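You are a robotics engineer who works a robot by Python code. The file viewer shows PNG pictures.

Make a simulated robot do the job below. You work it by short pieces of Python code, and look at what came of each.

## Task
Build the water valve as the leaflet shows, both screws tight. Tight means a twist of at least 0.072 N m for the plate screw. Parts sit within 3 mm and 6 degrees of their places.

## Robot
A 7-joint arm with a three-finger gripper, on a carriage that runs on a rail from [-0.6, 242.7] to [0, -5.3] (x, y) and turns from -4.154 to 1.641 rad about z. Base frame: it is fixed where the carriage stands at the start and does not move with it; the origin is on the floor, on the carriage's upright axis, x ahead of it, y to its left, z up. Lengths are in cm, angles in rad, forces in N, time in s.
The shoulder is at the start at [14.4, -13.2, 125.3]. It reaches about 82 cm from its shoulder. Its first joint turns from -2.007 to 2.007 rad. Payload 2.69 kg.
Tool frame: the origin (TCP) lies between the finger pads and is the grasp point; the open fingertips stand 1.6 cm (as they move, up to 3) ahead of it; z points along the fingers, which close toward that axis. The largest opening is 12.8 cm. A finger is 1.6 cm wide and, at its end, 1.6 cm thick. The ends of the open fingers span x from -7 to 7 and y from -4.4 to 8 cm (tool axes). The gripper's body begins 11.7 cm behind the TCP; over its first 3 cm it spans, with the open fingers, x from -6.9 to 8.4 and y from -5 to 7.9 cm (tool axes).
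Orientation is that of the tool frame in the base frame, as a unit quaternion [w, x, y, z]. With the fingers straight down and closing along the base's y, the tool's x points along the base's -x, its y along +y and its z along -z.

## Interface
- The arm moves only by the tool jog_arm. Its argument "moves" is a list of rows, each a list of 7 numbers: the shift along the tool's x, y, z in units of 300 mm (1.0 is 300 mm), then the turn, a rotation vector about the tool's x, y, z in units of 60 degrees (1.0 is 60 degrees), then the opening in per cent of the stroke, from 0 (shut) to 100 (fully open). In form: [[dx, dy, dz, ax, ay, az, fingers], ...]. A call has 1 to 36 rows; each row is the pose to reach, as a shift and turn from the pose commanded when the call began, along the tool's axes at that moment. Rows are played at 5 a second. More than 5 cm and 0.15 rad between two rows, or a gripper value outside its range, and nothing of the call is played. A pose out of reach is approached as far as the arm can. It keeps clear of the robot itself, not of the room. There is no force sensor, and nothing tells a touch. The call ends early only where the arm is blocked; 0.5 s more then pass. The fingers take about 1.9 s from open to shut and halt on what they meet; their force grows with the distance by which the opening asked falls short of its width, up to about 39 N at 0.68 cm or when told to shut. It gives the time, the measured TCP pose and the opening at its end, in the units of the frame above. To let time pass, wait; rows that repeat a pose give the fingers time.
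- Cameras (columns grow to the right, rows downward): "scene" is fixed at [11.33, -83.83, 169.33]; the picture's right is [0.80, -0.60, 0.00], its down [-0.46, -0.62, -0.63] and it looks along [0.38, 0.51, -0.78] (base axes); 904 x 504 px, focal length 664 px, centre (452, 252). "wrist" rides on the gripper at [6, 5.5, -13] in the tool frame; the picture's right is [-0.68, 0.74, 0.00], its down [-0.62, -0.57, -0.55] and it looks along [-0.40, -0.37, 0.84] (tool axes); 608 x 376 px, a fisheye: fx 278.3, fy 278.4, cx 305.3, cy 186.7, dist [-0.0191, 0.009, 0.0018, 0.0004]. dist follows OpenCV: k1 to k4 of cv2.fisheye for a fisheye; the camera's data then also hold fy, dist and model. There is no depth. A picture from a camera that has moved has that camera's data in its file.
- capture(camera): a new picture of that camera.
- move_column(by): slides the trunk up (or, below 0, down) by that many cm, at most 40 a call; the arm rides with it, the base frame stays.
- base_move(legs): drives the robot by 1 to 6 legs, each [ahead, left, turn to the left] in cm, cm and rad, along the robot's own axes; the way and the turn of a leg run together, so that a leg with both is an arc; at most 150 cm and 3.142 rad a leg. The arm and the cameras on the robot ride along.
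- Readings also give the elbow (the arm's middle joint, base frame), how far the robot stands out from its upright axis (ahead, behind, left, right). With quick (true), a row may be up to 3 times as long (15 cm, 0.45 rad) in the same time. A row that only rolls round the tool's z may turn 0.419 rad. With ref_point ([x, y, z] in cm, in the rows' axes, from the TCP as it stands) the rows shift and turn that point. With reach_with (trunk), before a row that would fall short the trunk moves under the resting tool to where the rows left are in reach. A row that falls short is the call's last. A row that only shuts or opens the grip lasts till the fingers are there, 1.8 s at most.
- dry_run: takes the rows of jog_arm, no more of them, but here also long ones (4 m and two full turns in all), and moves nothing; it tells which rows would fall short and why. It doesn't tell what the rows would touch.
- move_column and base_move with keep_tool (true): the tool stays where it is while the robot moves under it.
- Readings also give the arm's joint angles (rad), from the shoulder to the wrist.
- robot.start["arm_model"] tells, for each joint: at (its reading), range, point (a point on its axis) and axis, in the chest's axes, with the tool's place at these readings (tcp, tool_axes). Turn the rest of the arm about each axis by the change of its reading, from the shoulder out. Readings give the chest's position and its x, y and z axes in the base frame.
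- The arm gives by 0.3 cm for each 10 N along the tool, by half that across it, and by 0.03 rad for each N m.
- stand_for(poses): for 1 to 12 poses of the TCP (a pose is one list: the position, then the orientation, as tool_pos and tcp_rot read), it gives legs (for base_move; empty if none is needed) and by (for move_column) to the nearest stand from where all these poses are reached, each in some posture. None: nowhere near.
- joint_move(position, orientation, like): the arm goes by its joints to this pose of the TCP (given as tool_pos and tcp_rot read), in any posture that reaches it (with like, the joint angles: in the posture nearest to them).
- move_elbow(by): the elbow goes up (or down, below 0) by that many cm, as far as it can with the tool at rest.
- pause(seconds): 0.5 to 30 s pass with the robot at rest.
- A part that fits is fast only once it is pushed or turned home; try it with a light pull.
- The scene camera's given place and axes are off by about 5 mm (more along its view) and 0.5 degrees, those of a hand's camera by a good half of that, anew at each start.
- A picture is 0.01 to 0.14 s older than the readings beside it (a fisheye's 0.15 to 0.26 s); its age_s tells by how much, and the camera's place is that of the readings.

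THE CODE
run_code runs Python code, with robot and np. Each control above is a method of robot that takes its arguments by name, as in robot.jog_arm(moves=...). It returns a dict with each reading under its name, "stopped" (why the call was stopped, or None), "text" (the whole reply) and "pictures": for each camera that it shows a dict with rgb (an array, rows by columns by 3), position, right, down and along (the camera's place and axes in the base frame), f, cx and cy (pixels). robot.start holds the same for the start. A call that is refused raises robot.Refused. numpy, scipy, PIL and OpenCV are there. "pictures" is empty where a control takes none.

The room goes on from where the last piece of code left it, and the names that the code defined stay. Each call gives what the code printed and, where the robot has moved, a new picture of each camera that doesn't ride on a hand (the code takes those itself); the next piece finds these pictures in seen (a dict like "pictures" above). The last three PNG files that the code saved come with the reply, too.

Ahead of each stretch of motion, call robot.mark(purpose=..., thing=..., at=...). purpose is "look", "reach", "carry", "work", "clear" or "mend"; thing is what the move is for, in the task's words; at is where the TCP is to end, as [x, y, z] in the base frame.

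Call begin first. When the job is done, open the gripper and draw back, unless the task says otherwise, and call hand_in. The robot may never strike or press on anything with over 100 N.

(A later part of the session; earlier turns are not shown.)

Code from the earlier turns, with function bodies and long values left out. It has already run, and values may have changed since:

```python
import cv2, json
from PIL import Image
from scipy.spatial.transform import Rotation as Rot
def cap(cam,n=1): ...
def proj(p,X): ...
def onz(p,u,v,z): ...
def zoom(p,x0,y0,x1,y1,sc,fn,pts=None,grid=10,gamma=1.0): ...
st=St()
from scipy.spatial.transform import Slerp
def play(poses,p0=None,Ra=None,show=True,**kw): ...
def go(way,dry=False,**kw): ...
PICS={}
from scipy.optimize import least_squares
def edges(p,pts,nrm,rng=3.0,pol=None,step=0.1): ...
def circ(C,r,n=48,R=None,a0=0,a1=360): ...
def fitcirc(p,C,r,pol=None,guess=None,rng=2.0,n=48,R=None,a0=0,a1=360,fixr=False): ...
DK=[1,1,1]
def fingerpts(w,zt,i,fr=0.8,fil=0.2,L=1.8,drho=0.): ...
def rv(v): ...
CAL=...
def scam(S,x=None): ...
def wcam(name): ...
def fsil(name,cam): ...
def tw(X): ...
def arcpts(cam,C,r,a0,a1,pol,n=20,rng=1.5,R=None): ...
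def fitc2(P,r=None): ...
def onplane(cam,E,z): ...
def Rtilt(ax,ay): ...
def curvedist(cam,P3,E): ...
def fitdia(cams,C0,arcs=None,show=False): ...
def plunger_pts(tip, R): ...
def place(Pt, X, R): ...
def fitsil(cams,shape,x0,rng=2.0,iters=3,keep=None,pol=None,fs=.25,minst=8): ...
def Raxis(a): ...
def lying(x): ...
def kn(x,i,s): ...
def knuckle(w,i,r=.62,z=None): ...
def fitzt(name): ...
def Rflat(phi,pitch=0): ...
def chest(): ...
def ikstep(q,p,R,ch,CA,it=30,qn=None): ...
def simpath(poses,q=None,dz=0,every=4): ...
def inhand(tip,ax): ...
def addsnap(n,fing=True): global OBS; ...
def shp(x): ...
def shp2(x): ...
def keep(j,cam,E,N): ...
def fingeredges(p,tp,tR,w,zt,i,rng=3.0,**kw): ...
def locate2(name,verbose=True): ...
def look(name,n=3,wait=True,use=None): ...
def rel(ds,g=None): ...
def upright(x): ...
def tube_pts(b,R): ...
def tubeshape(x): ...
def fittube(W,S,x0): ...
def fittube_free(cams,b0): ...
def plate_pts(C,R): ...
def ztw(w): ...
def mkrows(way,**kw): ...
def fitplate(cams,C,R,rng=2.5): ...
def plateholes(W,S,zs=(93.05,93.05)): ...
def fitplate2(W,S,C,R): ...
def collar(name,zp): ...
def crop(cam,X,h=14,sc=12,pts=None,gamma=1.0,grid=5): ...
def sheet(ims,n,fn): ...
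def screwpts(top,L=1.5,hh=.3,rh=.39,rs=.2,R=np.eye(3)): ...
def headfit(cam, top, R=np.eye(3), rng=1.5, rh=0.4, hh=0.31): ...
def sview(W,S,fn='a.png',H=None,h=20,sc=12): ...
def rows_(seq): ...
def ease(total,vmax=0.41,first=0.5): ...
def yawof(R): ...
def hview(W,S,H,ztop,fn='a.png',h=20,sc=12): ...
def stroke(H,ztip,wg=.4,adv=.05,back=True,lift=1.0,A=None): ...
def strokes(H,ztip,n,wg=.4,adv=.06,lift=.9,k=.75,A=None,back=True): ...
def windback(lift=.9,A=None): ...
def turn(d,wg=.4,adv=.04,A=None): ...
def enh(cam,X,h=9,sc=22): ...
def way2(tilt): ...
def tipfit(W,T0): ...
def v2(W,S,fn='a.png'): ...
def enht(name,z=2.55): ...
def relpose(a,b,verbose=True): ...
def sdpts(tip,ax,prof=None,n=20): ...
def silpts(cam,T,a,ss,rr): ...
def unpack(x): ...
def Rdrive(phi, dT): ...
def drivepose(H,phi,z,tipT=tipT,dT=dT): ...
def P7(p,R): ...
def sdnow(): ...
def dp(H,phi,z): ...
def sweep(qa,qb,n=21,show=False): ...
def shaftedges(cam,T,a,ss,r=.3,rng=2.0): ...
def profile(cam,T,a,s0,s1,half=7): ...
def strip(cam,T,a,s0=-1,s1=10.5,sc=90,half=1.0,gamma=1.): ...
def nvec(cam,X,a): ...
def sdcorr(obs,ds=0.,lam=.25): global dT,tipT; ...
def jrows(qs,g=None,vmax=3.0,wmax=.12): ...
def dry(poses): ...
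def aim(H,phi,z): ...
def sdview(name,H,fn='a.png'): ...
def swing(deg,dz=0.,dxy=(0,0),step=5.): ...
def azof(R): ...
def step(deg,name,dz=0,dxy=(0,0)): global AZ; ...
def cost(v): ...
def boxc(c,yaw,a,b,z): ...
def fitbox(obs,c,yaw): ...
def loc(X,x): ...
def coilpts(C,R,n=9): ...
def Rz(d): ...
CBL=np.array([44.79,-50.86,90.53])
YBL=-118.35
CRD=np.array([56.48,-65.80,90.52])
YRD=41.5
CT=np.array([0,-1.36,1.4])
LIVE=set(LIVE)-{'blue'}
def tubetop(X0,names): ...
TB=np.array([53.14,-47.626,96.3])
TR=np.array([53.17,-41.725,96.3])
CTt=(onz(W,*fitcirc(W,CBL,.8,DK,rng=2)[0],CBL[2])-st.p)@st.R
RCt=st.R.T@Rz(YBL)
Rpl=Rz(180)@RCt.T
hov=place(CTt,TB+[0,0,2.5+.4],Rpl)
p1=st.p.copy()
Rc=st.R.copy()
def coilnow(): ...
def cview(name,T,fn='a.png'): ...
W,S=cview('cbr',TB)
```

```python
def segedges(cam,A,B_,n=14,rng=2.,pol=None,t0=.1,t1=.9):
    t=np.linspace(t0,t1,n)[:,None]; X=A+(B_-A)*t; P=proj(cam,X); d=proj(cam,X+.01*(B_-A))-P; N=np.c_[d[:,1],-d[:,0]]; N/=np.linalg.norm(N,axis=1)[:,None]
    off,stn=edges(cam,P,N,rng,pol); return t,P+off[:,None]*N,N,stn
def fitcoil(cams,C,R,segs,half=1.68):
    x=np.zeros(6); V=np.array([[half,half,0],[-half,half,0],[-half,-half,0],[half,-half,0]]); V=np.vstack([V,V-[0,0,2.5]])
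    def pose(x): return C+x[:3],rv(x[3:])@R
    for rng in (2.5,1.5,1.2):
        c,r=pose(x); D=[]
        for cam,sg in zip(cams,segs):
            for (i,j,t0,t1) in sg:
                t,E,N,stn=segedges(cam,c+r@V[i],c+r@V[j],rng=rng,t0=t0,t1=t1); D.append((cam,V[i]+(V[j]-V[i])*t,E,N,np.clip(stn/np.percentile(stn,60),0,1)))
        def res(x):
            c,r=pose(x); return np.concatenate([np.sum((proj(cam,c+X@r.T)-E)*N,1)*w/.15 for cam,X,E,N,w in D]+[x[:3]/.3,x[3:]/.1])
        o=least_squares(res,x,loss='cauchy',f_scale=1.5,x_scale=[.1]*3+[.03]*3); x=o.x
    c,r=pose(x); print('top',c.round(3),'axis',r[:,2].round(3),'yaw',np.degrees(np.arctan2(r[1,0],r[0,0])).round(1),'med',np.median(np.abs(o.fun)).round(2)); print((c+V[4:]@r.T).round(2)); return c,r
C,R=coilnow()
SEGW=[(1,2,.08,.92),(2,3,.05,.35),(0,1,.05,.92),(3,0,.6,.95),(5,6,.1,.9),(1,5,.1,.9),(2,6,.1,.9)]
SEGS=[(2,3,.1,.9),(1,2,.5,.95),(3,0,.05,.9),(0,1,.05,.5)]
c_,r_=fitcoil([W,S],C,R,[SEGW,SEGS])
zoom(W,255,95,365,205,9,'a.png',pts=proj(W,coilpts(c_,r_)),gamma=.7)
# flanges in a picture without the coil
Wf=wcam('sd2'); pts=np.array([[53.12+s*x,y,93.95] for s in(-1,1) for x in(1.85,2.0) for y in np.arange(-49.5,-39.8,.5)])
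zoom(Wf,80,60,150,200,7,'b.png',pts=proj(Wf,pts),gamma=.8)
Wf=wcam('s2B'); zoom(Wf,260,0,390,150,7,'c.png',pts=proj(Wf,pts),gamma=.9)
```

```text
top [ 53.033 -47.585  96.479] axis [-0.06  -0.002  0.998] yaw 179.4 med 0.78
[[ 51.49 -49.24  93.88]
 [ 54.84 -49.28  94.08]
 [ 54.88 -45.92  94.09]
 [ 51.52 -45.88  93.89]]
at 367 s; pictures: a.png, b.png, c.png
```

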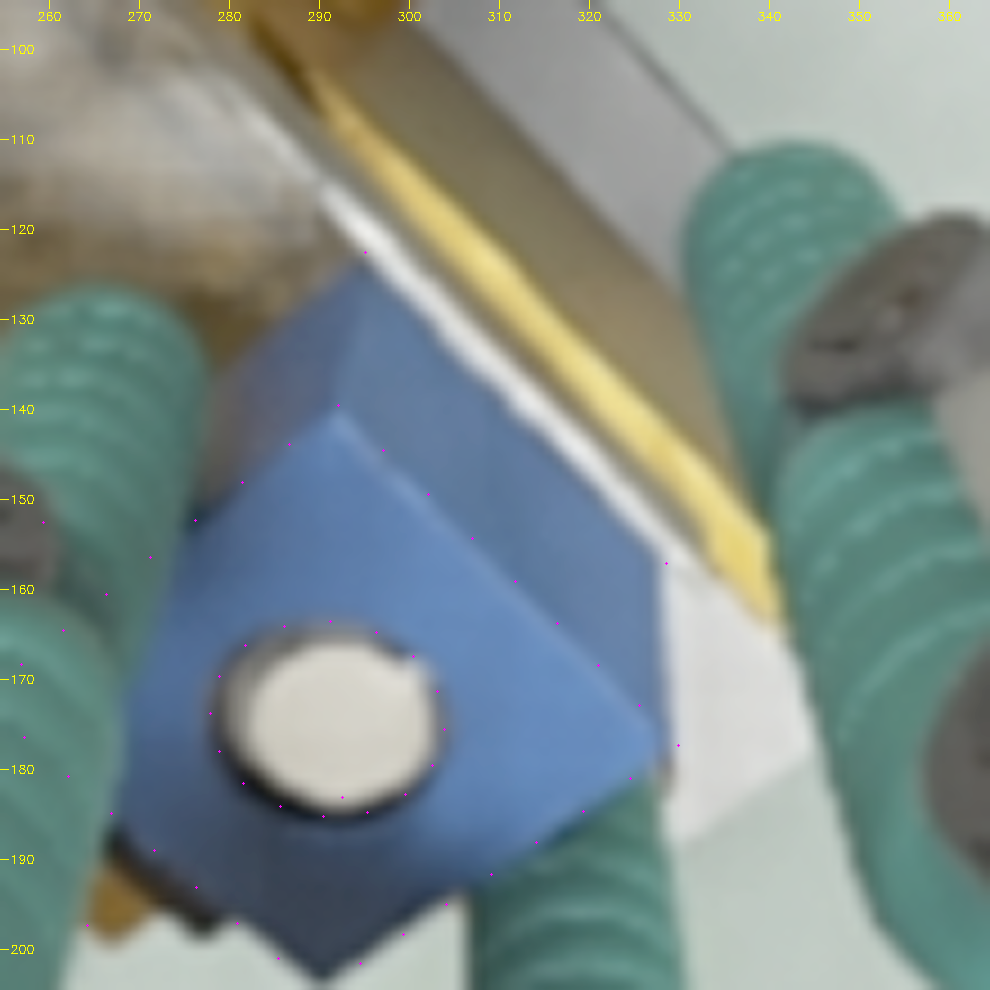

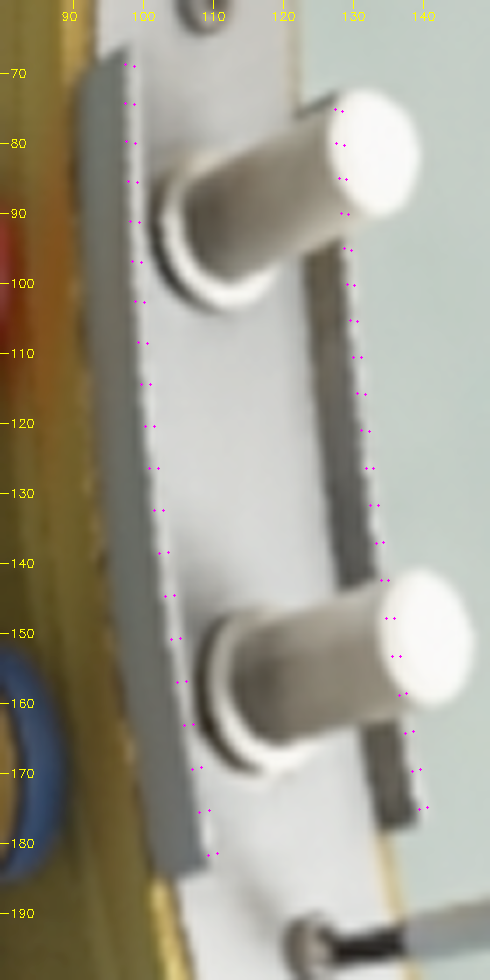

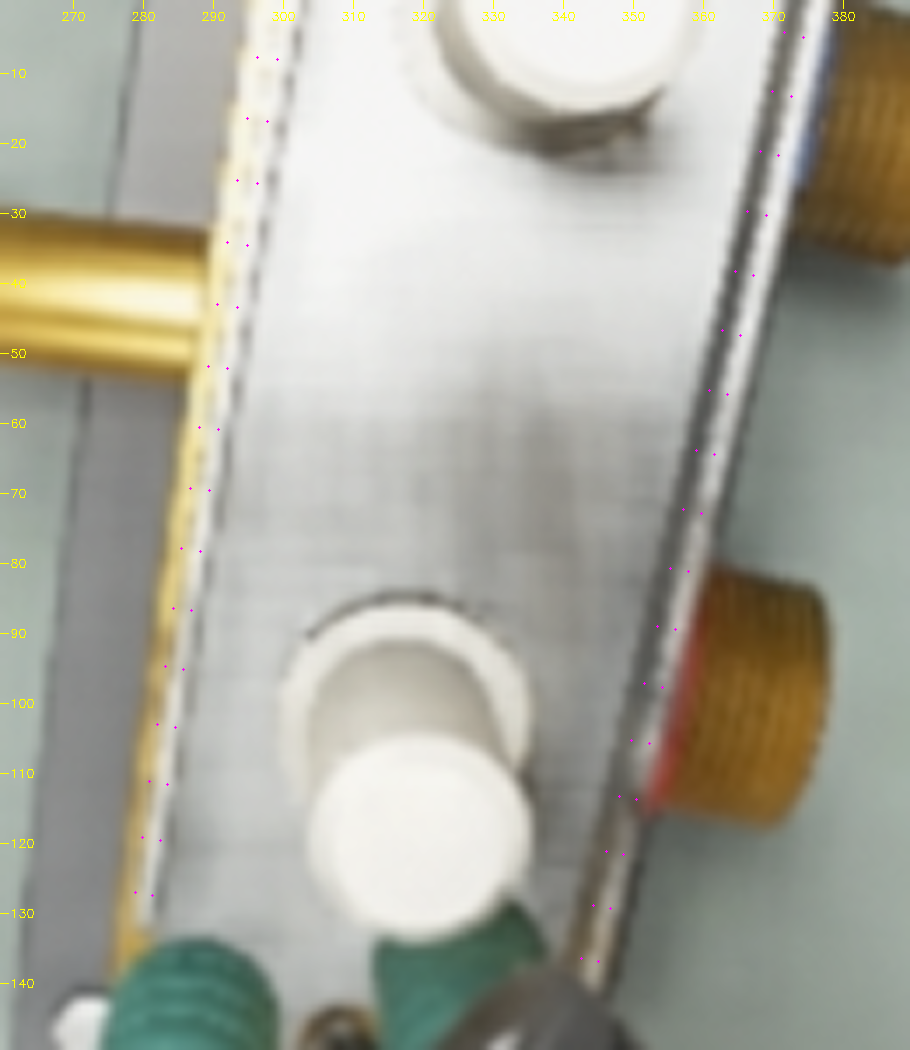

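```python
CTt=(c_-st.p)@st.R; RCt=st.R.T@r_
Rn=Rz(180)@RCt.T; pn=place(CTt,[53.07,-47.62,94.15+2.5],Rn); print(pn,st.p)
robot.mark(purpose='mend',thing='blue coil',at=pn.round(1).tolist())
pc=np.array([54.49,-47.59,97.25]); Rc=st.R.copy(); sl=Slerp([0,1],Rot.from_matrix([Rc,Rn]))
cmid=lambda R: place(CTt+RCt@[0,0,-1.25],[53.09,-47.61,95.42],R)
play([(pc+[0,0,.4],Rc,st.g),(pc+[0,0,.78],Rc,st.g),(cmid(sl(.5).as_matrix()),sl(.5).as_matrix(),st.g),(pn,Rn,st.g)],p0=pc)
W,S=cview('cbs',TB); c_,r_=fitcoil([W,S],*coilnow(),[SEGW,SEGS])
```

```text
[ 54.62860878 -47.58934713  97.94386308] [ 54.51196183 -47.57354225  97.86403114]
t 368.4 p [54.71, -47.46, 97.85] rot [-0.023, 0.702, 0.711, -0.021] w 4.05 q [0.106, -0.284, 1.056, 0.929, -0.445, 1.436, 0.586] chest [0.13, -5.0, 121.07] stop None
cbs est2 [ 54.655 -47.575  97.944] corr [-0.0229 -0.0157 -0.0103 -0.0018 -0.0001  0.0004] [1, 12, 24] cost 11.9
   feats {'bolt1': 0.1, 'bolt3': 0.13, 'w1': 0.25, 'w4': 0.17} axis [-0.0608  0.0013 -0.9982] w 4.05
bore in wrist px off [ 0.23 -0.25] top [ 53.092 -47.594  96.655] bottom-tube [-0.055  0.052 -2.145] axis [ 0.003 -0.008  1.   ] yaw 180.0
top [ 53.091 -47.6    96.672] axis [ 0.004 -0.015  1.   ] yaw -179.9 med 0.56
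[[ 51.4  -49.25  94.15]
 [ 54.76 -49.24  94.14]
 [ 54.76 -45.88  94.19]
 [ 51.4  -45.89  94.2 ]]
at 369 s; pictures: scene, a.png
```

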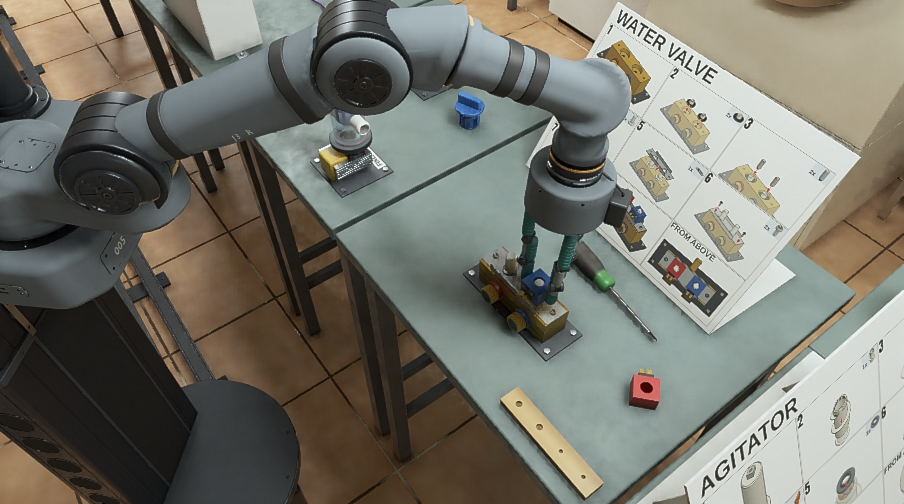

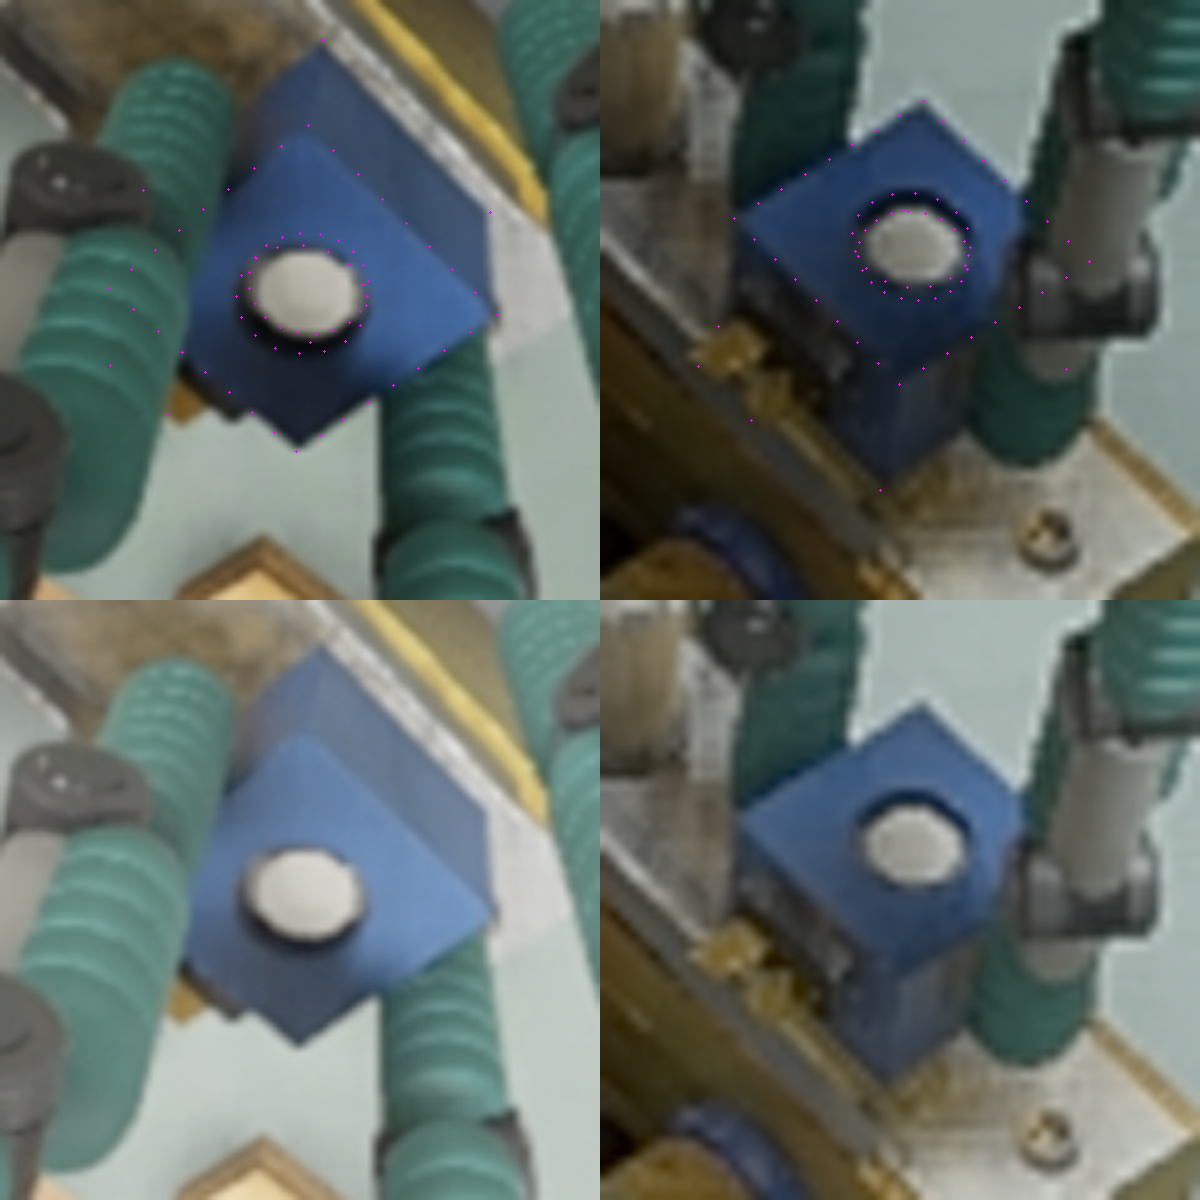

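```python
robot.mark(purpose='carry',thing='blue coil',at=[54.6,-47.6,97.15])
rel([[-.04,-.03,-.12],[-.05,-.03,-.35],[-.05,-.03,-.6],[-.05,-.03,-.8]])
W,S=cview('cbt',TB); c_,r_=fitcoil([W,S],*coilnow(),[SEGW[:4]+SEGW[5:],SEGS])
```

```text
t 369.8 p [54.76, -47.57, 97.3] rot [-0.022, 0.702, 0.712, -0.021] w 4.05 q [0.11, -0.288, 1.066, 0.934, -0.436, 1.412, 0.599] chest [-0.1, -4.98, 121.02] stop None
cbt est2 [ 54.617 -47.643  97.284] corr [-0.0487 -0.0231 -0.0762 -0.0012 -0.0004 -0.0018] [0, 9, 19] cost 10.5
   feats {'bolt3': 0.11, 'w1': 0.07} axis [-0.0607 -0.0001 -0.9982] w 4.05
bore in wrist px off [ 0.12 -1.73] top [ 53.055 -47.661  95.995] bottom-tube [-0.092 -0.018 -2.805] axis [ 0.003 -0.007  1.   ] yaw 179.8
top [ 53.052 -47.656  95.998] axis [0.004 0.003 1.   ] yaw -179.9 med 0.63
[[ 51.37 -49.35  93.51]
 [ 54.73 -49.34  93.5 ]
 [ 54.72 -45.98  93.48]
 [ 51.36 -45.99  93.5 ]]
at 370 s; pictures: scene, a.png
```

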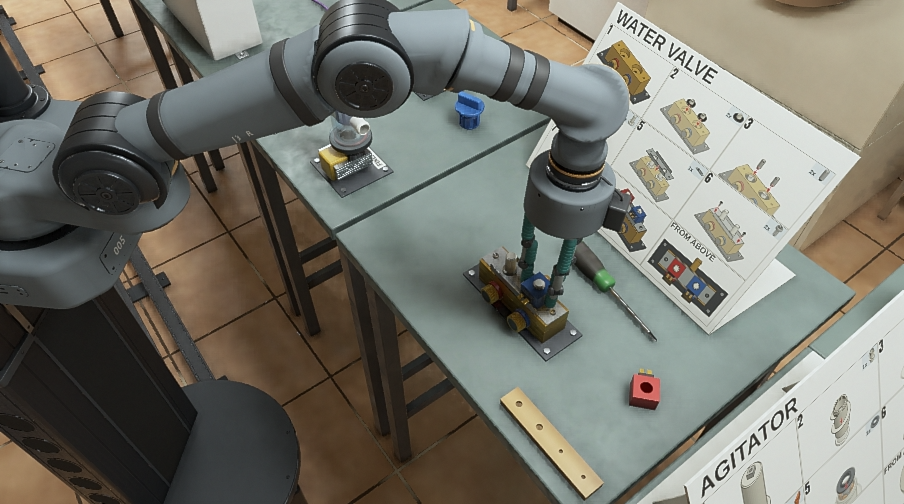

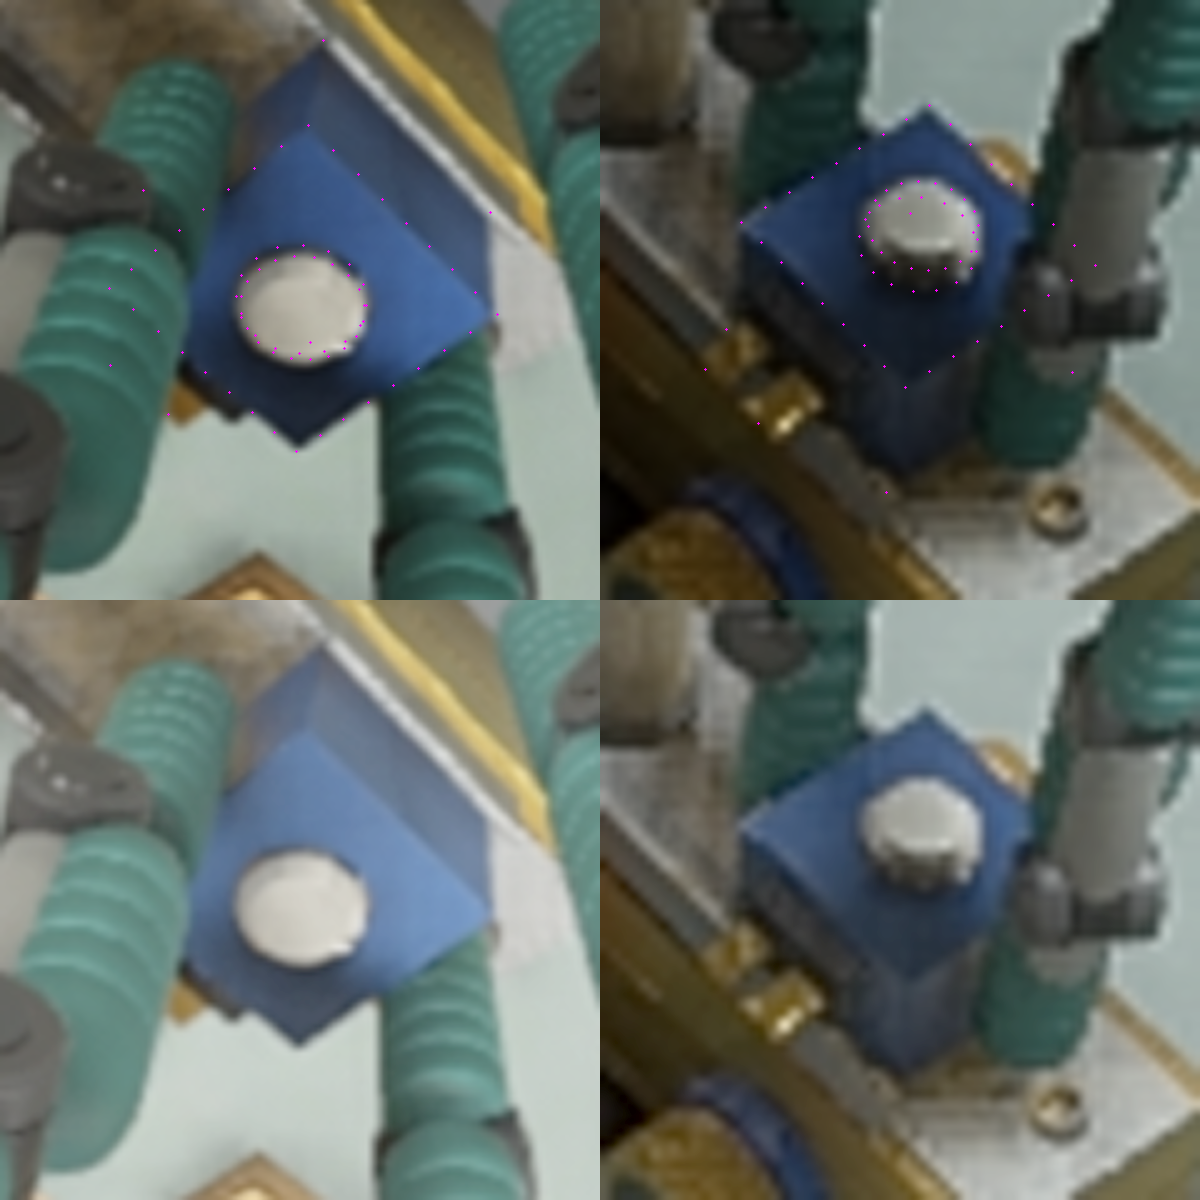

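```python
robot.mark(purpose='work',thing='blue coil',at=[54.6,-47.6,97.0])
rel([[0,0,-.2],[0,0,-.42],[0,0,-.62]])
W,S=cview('cbu',TB); c_,r_=fitcoil([W,S],*coilnow(),[SEGW[:4]+SEGW[5:],SEGS])
```

```text
t 371.2 p [54.64, -47.61, 97.26] rot [-0.021, 0.702, 0.711, -0.022] w 4.05 q [0.11, -0.291, 1.066, 0.939, -0.436, 1.401, 0.604] chest [-0.1, -5.02, 121.03] stop None
cbu est2 [ 54.54  -47.655  97.212] corr [-0.0245  0.0682 -0.0528  0.0005 -0.0017  0.0027] [1, 9, 17] cost 10.1
   feats {'w1': 0.1} axis [-0.0586 -0.0025 -0.9983] w 4.05
bore in wrist px off [-0.04 -0.91] top [ 52.981 -47.681  95.919] bottom-tube [-0.161 -0.044 -2.881] axis [ 0.001 -0.004  1.   ] yaw -180.0
top [ 53.015 -47.67   96.049] axis [ 0.004 -0.005  1.   ] yaw -179.9 med 0.66
[[ 51.33 -49.34  93.55]
 [ 54.69 -49.33  93.53]
 [ 54.68 -45.97  93.55]
 [ 51.32 -45.98  93.56]]
at 372 s; pictures: scene, a.png
```

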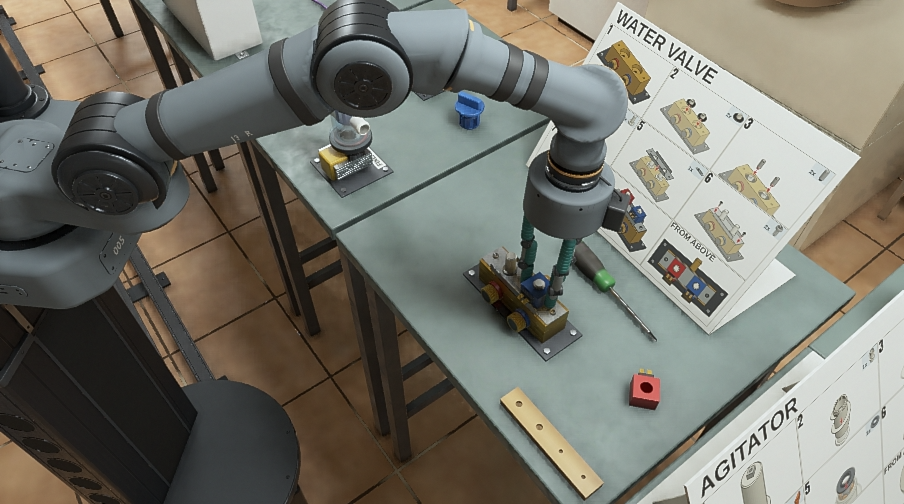

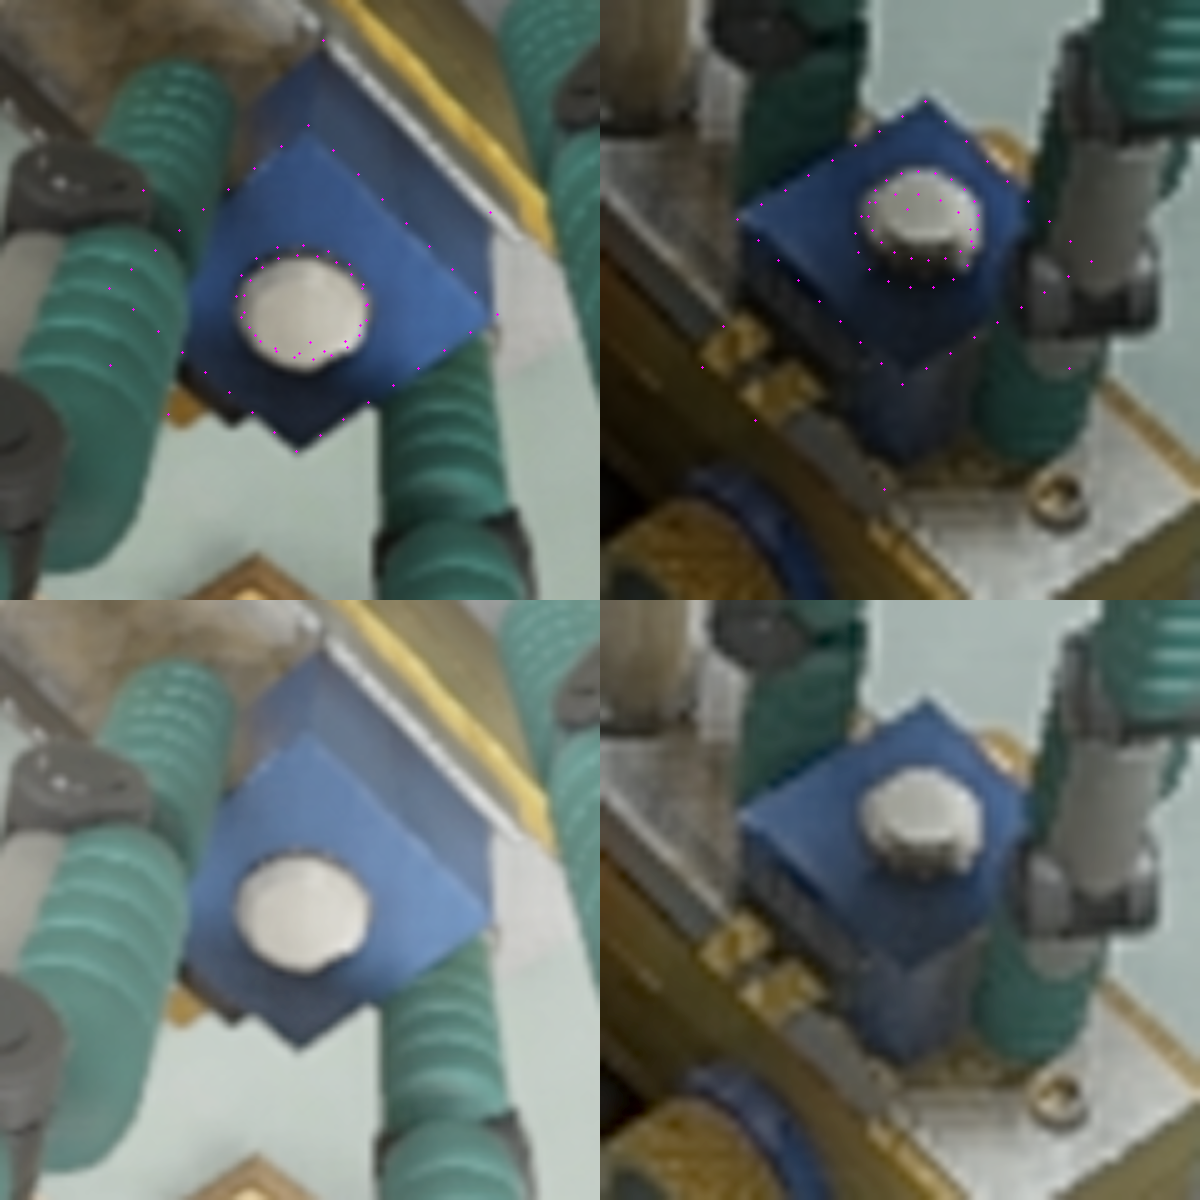

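```python
ims=[]
for n,h in (('sd2',22),('sd9',22),('sd8',30),('s2B',30)):
    cam=wcam(n); X=np.array([TR[0],TR[1],93.5]); ims.append(cv2.resize(crop(cam,X,h,int(660/2/h),pts=np.vstack([circ(X,1.0,24),circ(X-[0,0,.37],1.0,12)]),gamma=1.3),(600,600)))
sheet(ims,2,'a.png')
# the leaflet's finished picture
zoom(wcam('sdg'),280,200,430,290,7,'b.png',grid=0)
zoom(wcam('sda'),280,200,430,290,7,'c.png',grid=0)
```

```text
at 372 s; pictures: a.png, b.png, c.png
```

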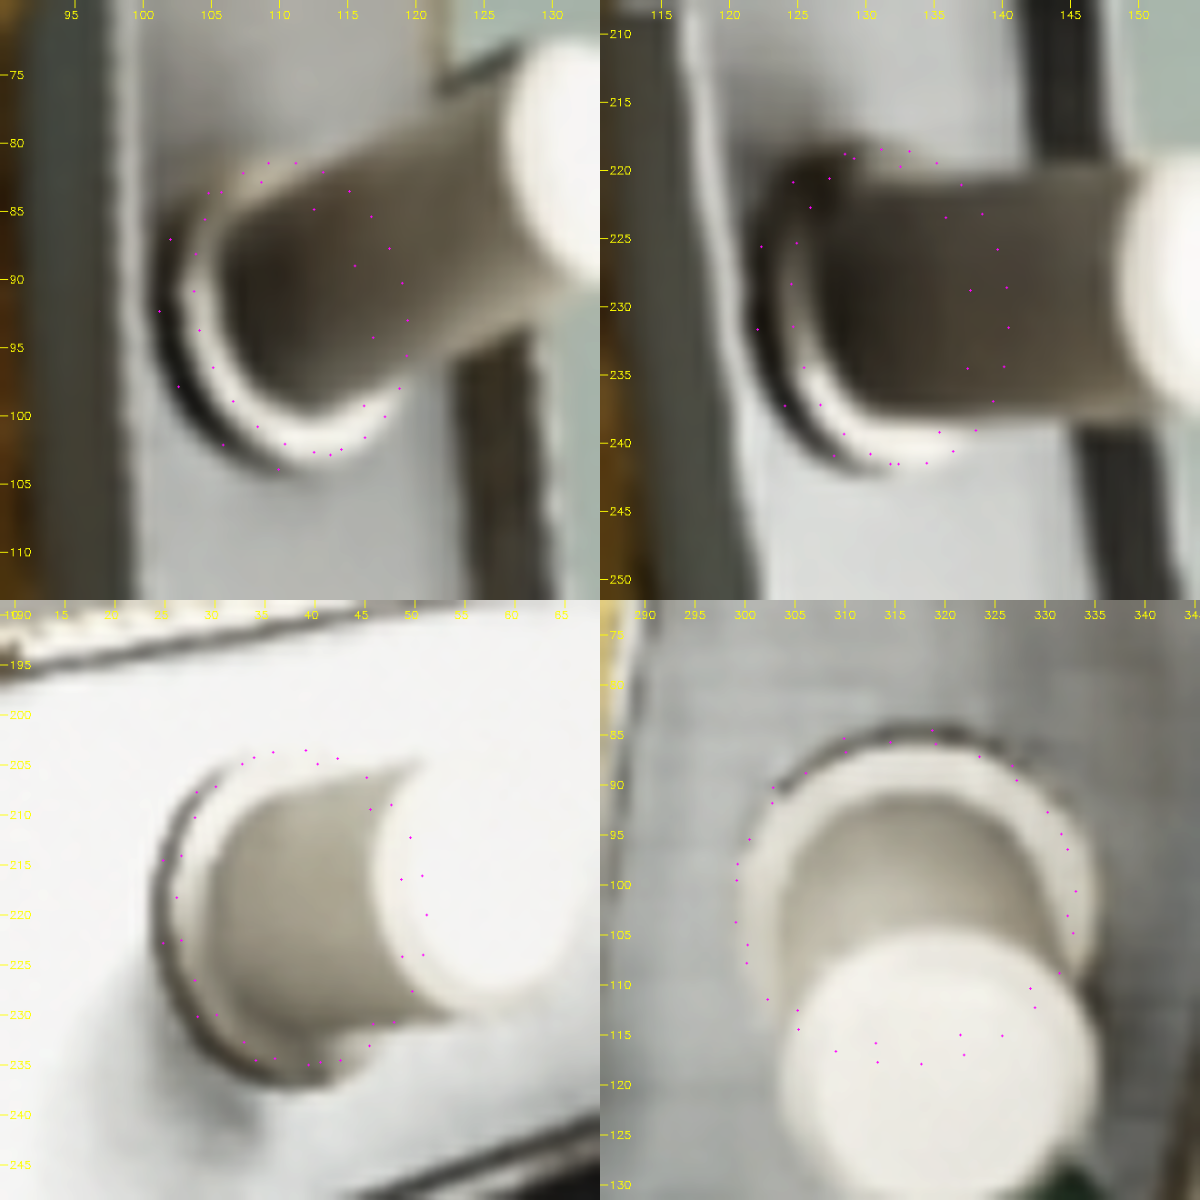

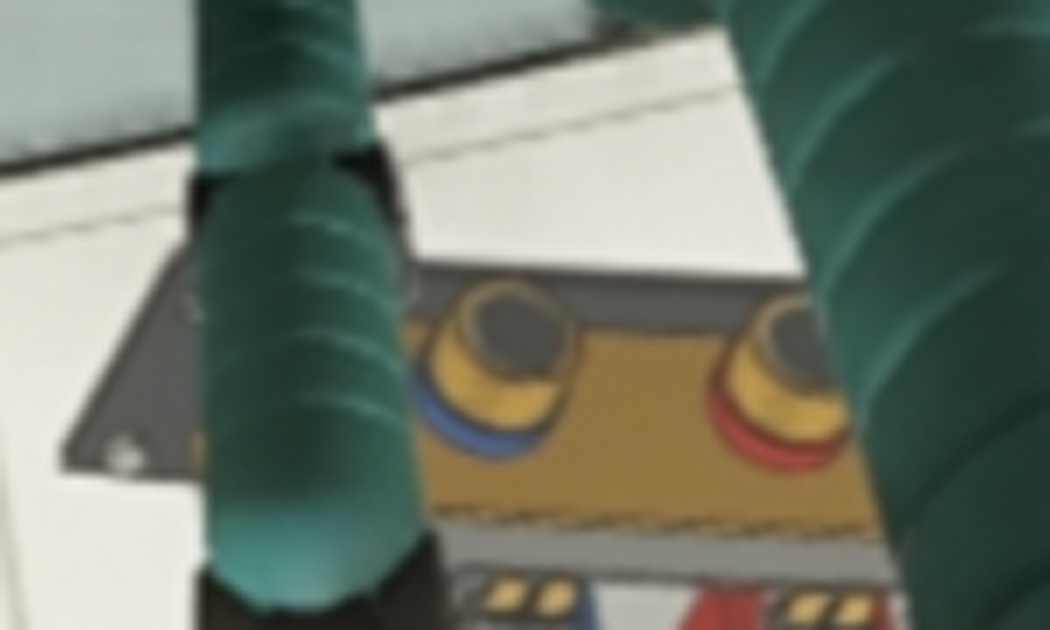

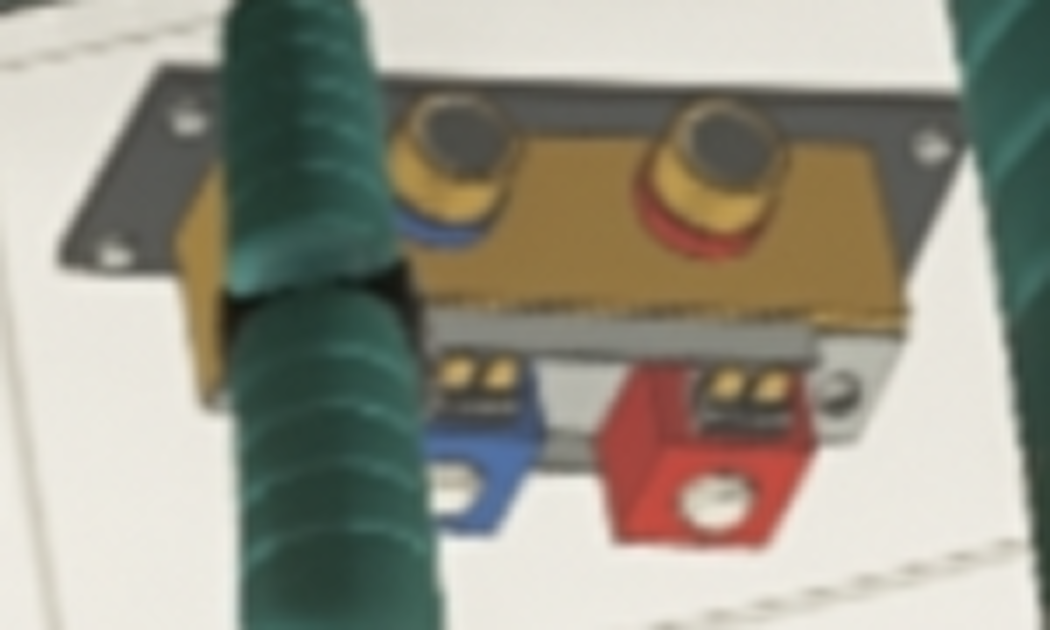

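```python
robot.mark(purpose='work',thing='blue coil',at=[54.6,-47.6,97.35])
rel([[.03,0,.35],[.05,0,.65],[.05,0,.85]])
W,S=cview('cbv',TB); c_,r_=fitcoil([W,S],*coilnow(),[SEGW[:4]+SEGW[5:],SEGS])
sheet([zoom(scam(PICS[n][1]),515,260,565,315,9,None,gamma=.7) for n in ('cbt','cbu','cbv')],3,'b.png')
```

```text
t 372.6 p [54.64, -47.63, 97.29] rot [-0.022, 0.702, 0.712, -0.021] w 4.05 q [0.11, -0.286, 1.065, 0.937, -0.436, 1.412, 0.597] chest [0.06, -5.16, 120.88] stop None
cbv est2 [ 54.664 -47.574  97.324] corr [-0.0388 -0.0077 -0.0168 -0.0009 -0.0001 -0.0008] [0, 11, 16] cost 5.0
   feats {'bolt1': 0.14, 'bolt3': 0.13, 'w1': 0.08} axis [-0.0609  0.0009 -0.9981] w 4.05
bore in wrist px off [-0.55 -0.85] top [ 53.101 -47.591  96.034] bottom-tube [-0.046  0.054 -2.766] axis [ 0.003 -0.008  1.   ] yaw 179.9
top [ 53.129 -47.586  96.149] axis [ 0.014 -0.009  1.   ] yaw -179.7 med 0.58
[[ 51.42 -49.25  93.66]
 [ 54.78 -49.23  93.61]
 [ 54.77 -45.87  93.64]
 [ 51.41 -45.89  93.69]]
at 373 s; pictures: scene, a.png, b.png
```

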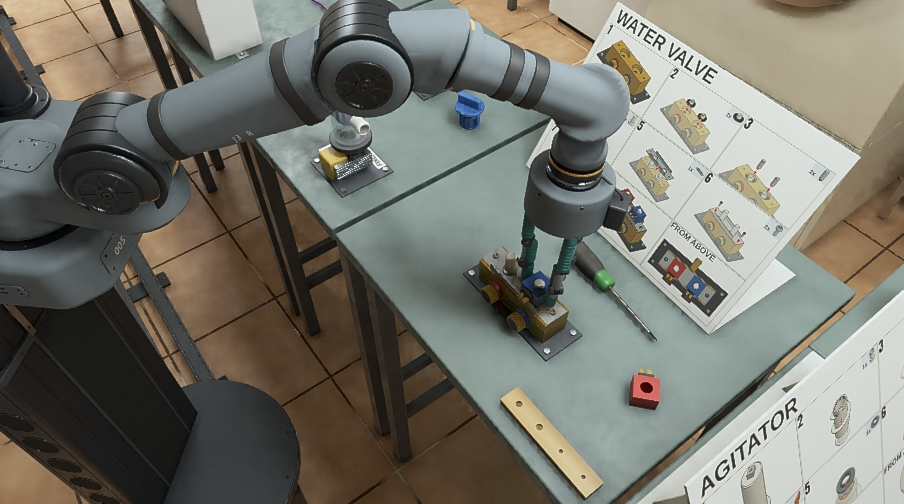

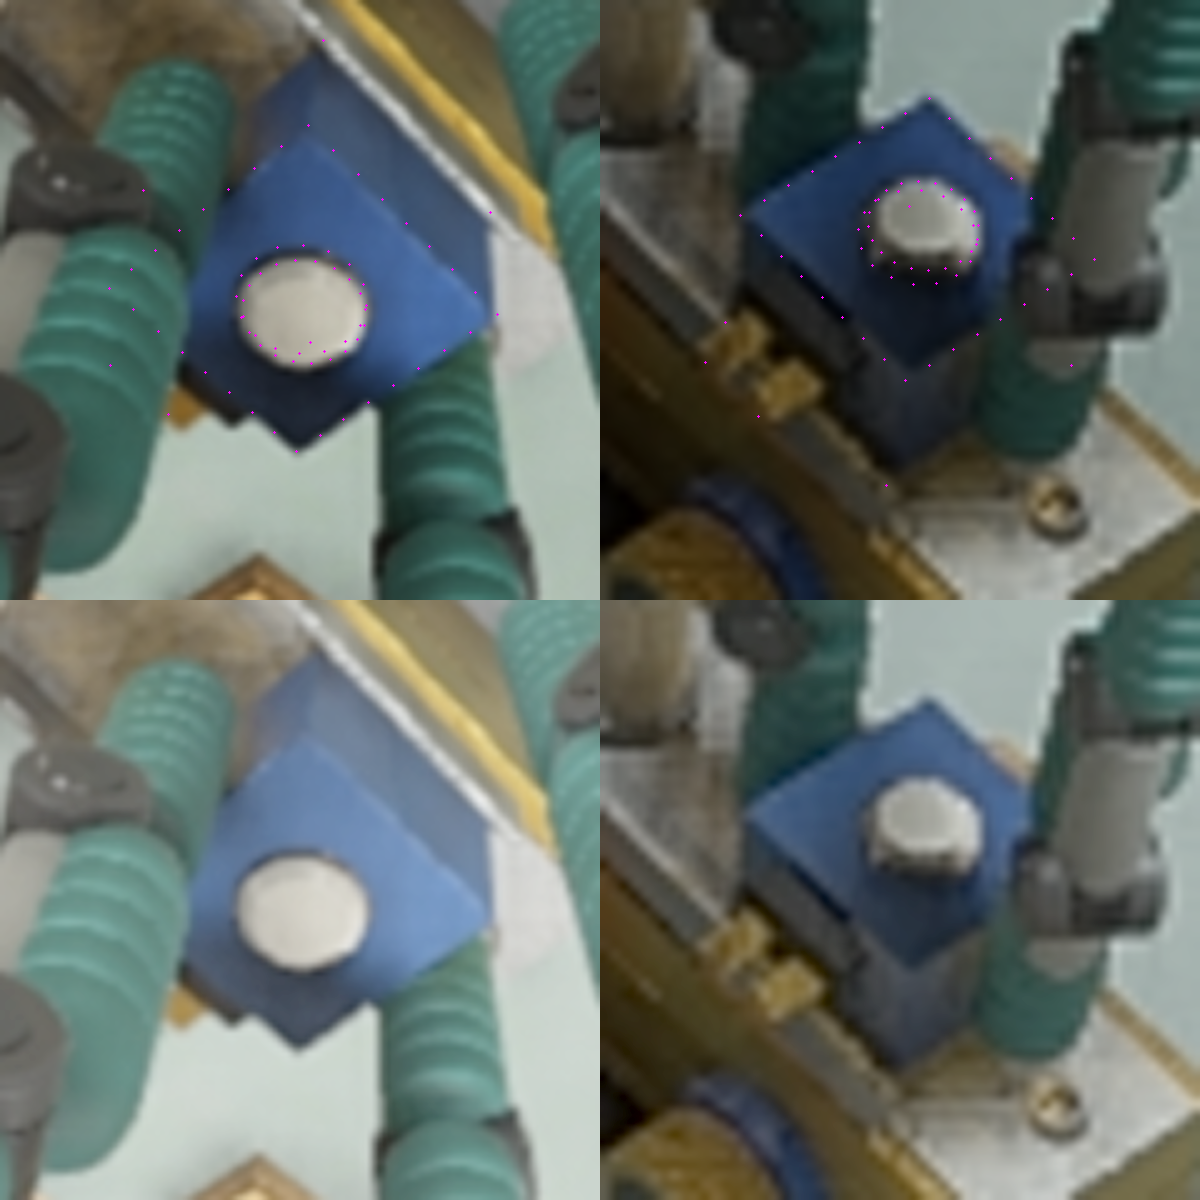

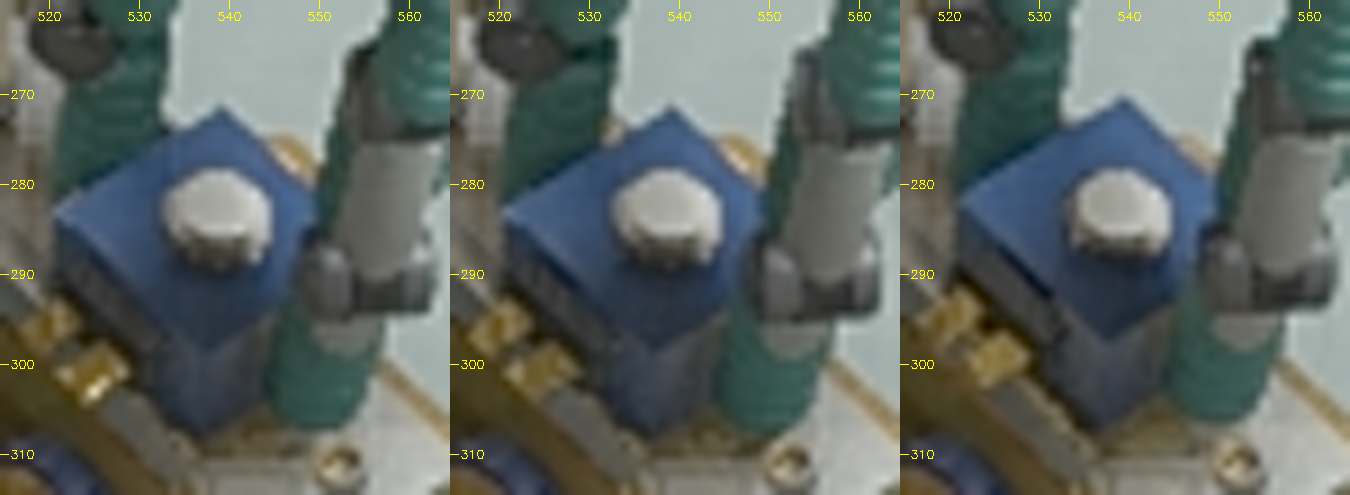

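```python
print(st.p, st.R.round(3), st.w, st.g, st.q, st.r['tool_pos'], st.r['tcp_rot'])
print(CTt,RCt,TB,TR,CRD,YRD,CT,LIVE)
W=cap('wrist',2); S=cap('scene',2)
Image.fromarray(W['rgb']).resize((1216,752)).save('w.png'); Image.fromarray(S['rgb']).resize((1808,1008)).save('s.png')
```

```text
[ 54.66400943 -47.5741167   97.32354436] [[-0.013  0.998 -0.061]
 [ 1.     0.013  0.001]
 [ 0.002 -0.061 -0.998]] 4.05 29.296875 [ 0.108 -0.286  1.063  0.935 -0.436  1.414  0.597] [54.69, -47.5, 97.32] [-0.022, 0.702, 0.712, -0.021]
[ 0.00088896 -1.48120327  1.38214278] [[ 0.01530393 -0.99986525 -0.00593948]
 [-0.99820398 -0.01493387 -0.0580154 ]
 [ 0.05791888  0.00681667 -0.99829802]] [ 53.14  -47.626  96.3  ] [ 53.17  -41.725  96.3  ] [ 56.48 -65.8   90.52] 41.5 [ 0.   -1.36  1.4 ] {'bolt2', 'w3', 'w1', 'w2', 'bolt1', 'bolt4', 'red', 'w4', 'bolt3'}
at 373 s; pictures: w.png, s.png
```

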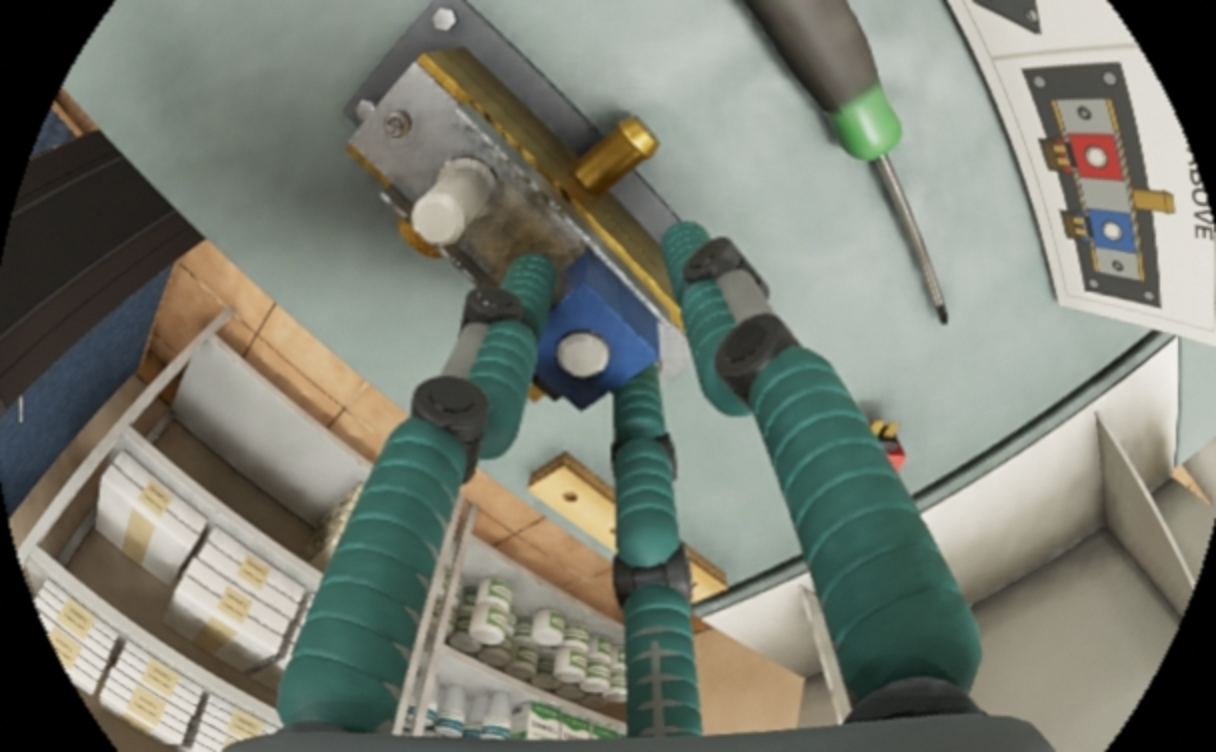

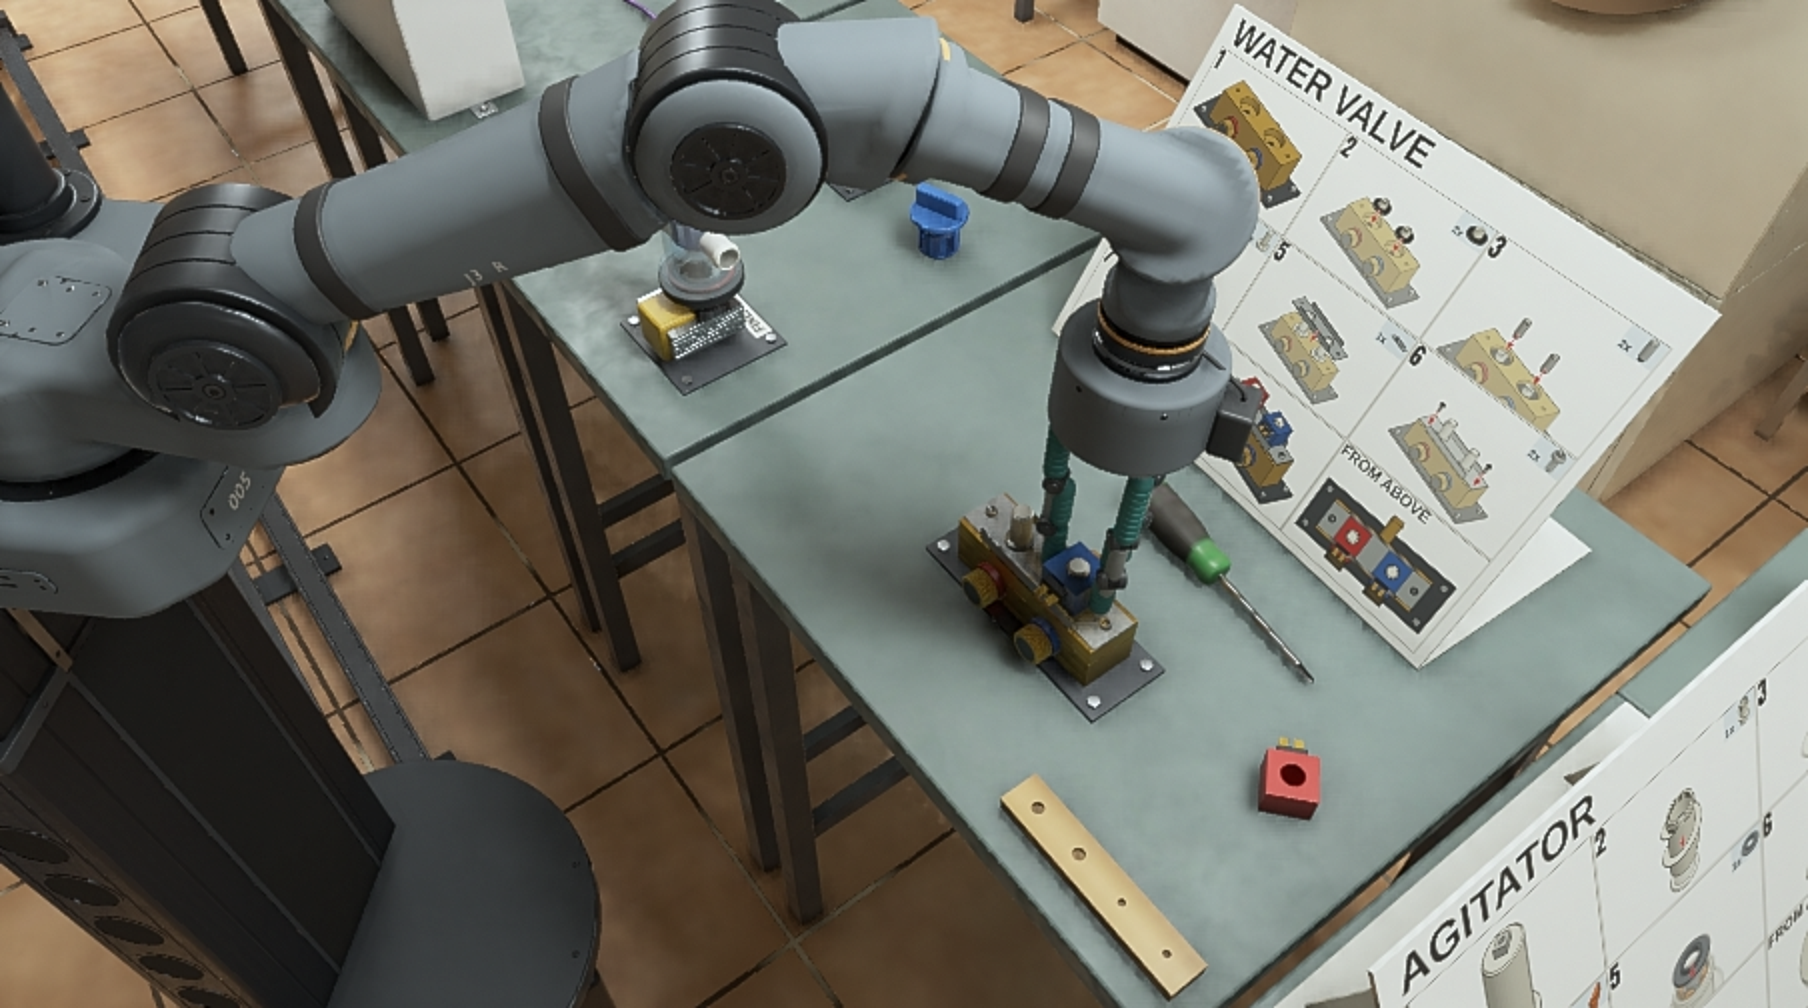

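```python
print(CAL['fing'])
W,S=look('bk0',wait=False)
f=CAL['fing']; zt=ztw(st.w)
FP=np.vstack([fingerpts(st.w,zt,i,fr=f[3],fil=f[1])[0][::3] for i in range(3)])
def axis_pts(i,w):
    a=np.radians([90,210,330][i]); rho=w/2+.8
    return np.array([[(rho+dr)*np.cos(a),(rho+dr)*np.sin(a),zt-h] for dr in (0,1,2) for h in (0,1,2,3,4)])
AP=np.vstack([axis_pts(i,st.w) for i in range(3)])
sheet([crop(S,tw([0,-1,0]),45,9,pts=tw(AP),grid=10,gamma=.7),crop(S,tw([0,-1,0]),45,9,grid=10,gamma=.7)],2,'a.png')
sheet([crop(W,tw([0,0,0]),100,4,pts=tw(AP),grid=20,gamma=.7),crop(W,tw([0,0,0]),100,4,grid=20,gamma=.7)],2,'b.png')
```

```text
[0.77416555 0.21503097 0.0051469  0.76597163]
bk0 est2 [ 54.663 -47.581  97.328] corr [-0.0265  0.0226 -0.0141 -0.0003 -0.0003 -0.0004] [0, 11, 16] cost 7.6
   feats {'bolt1': 0.08, 'bolt3': 0.11, 'w1': 0.06} axis [-0.0608  0.0014 -0.9981] w 4.05
at 373 s; pictures: a.png, b.png
```

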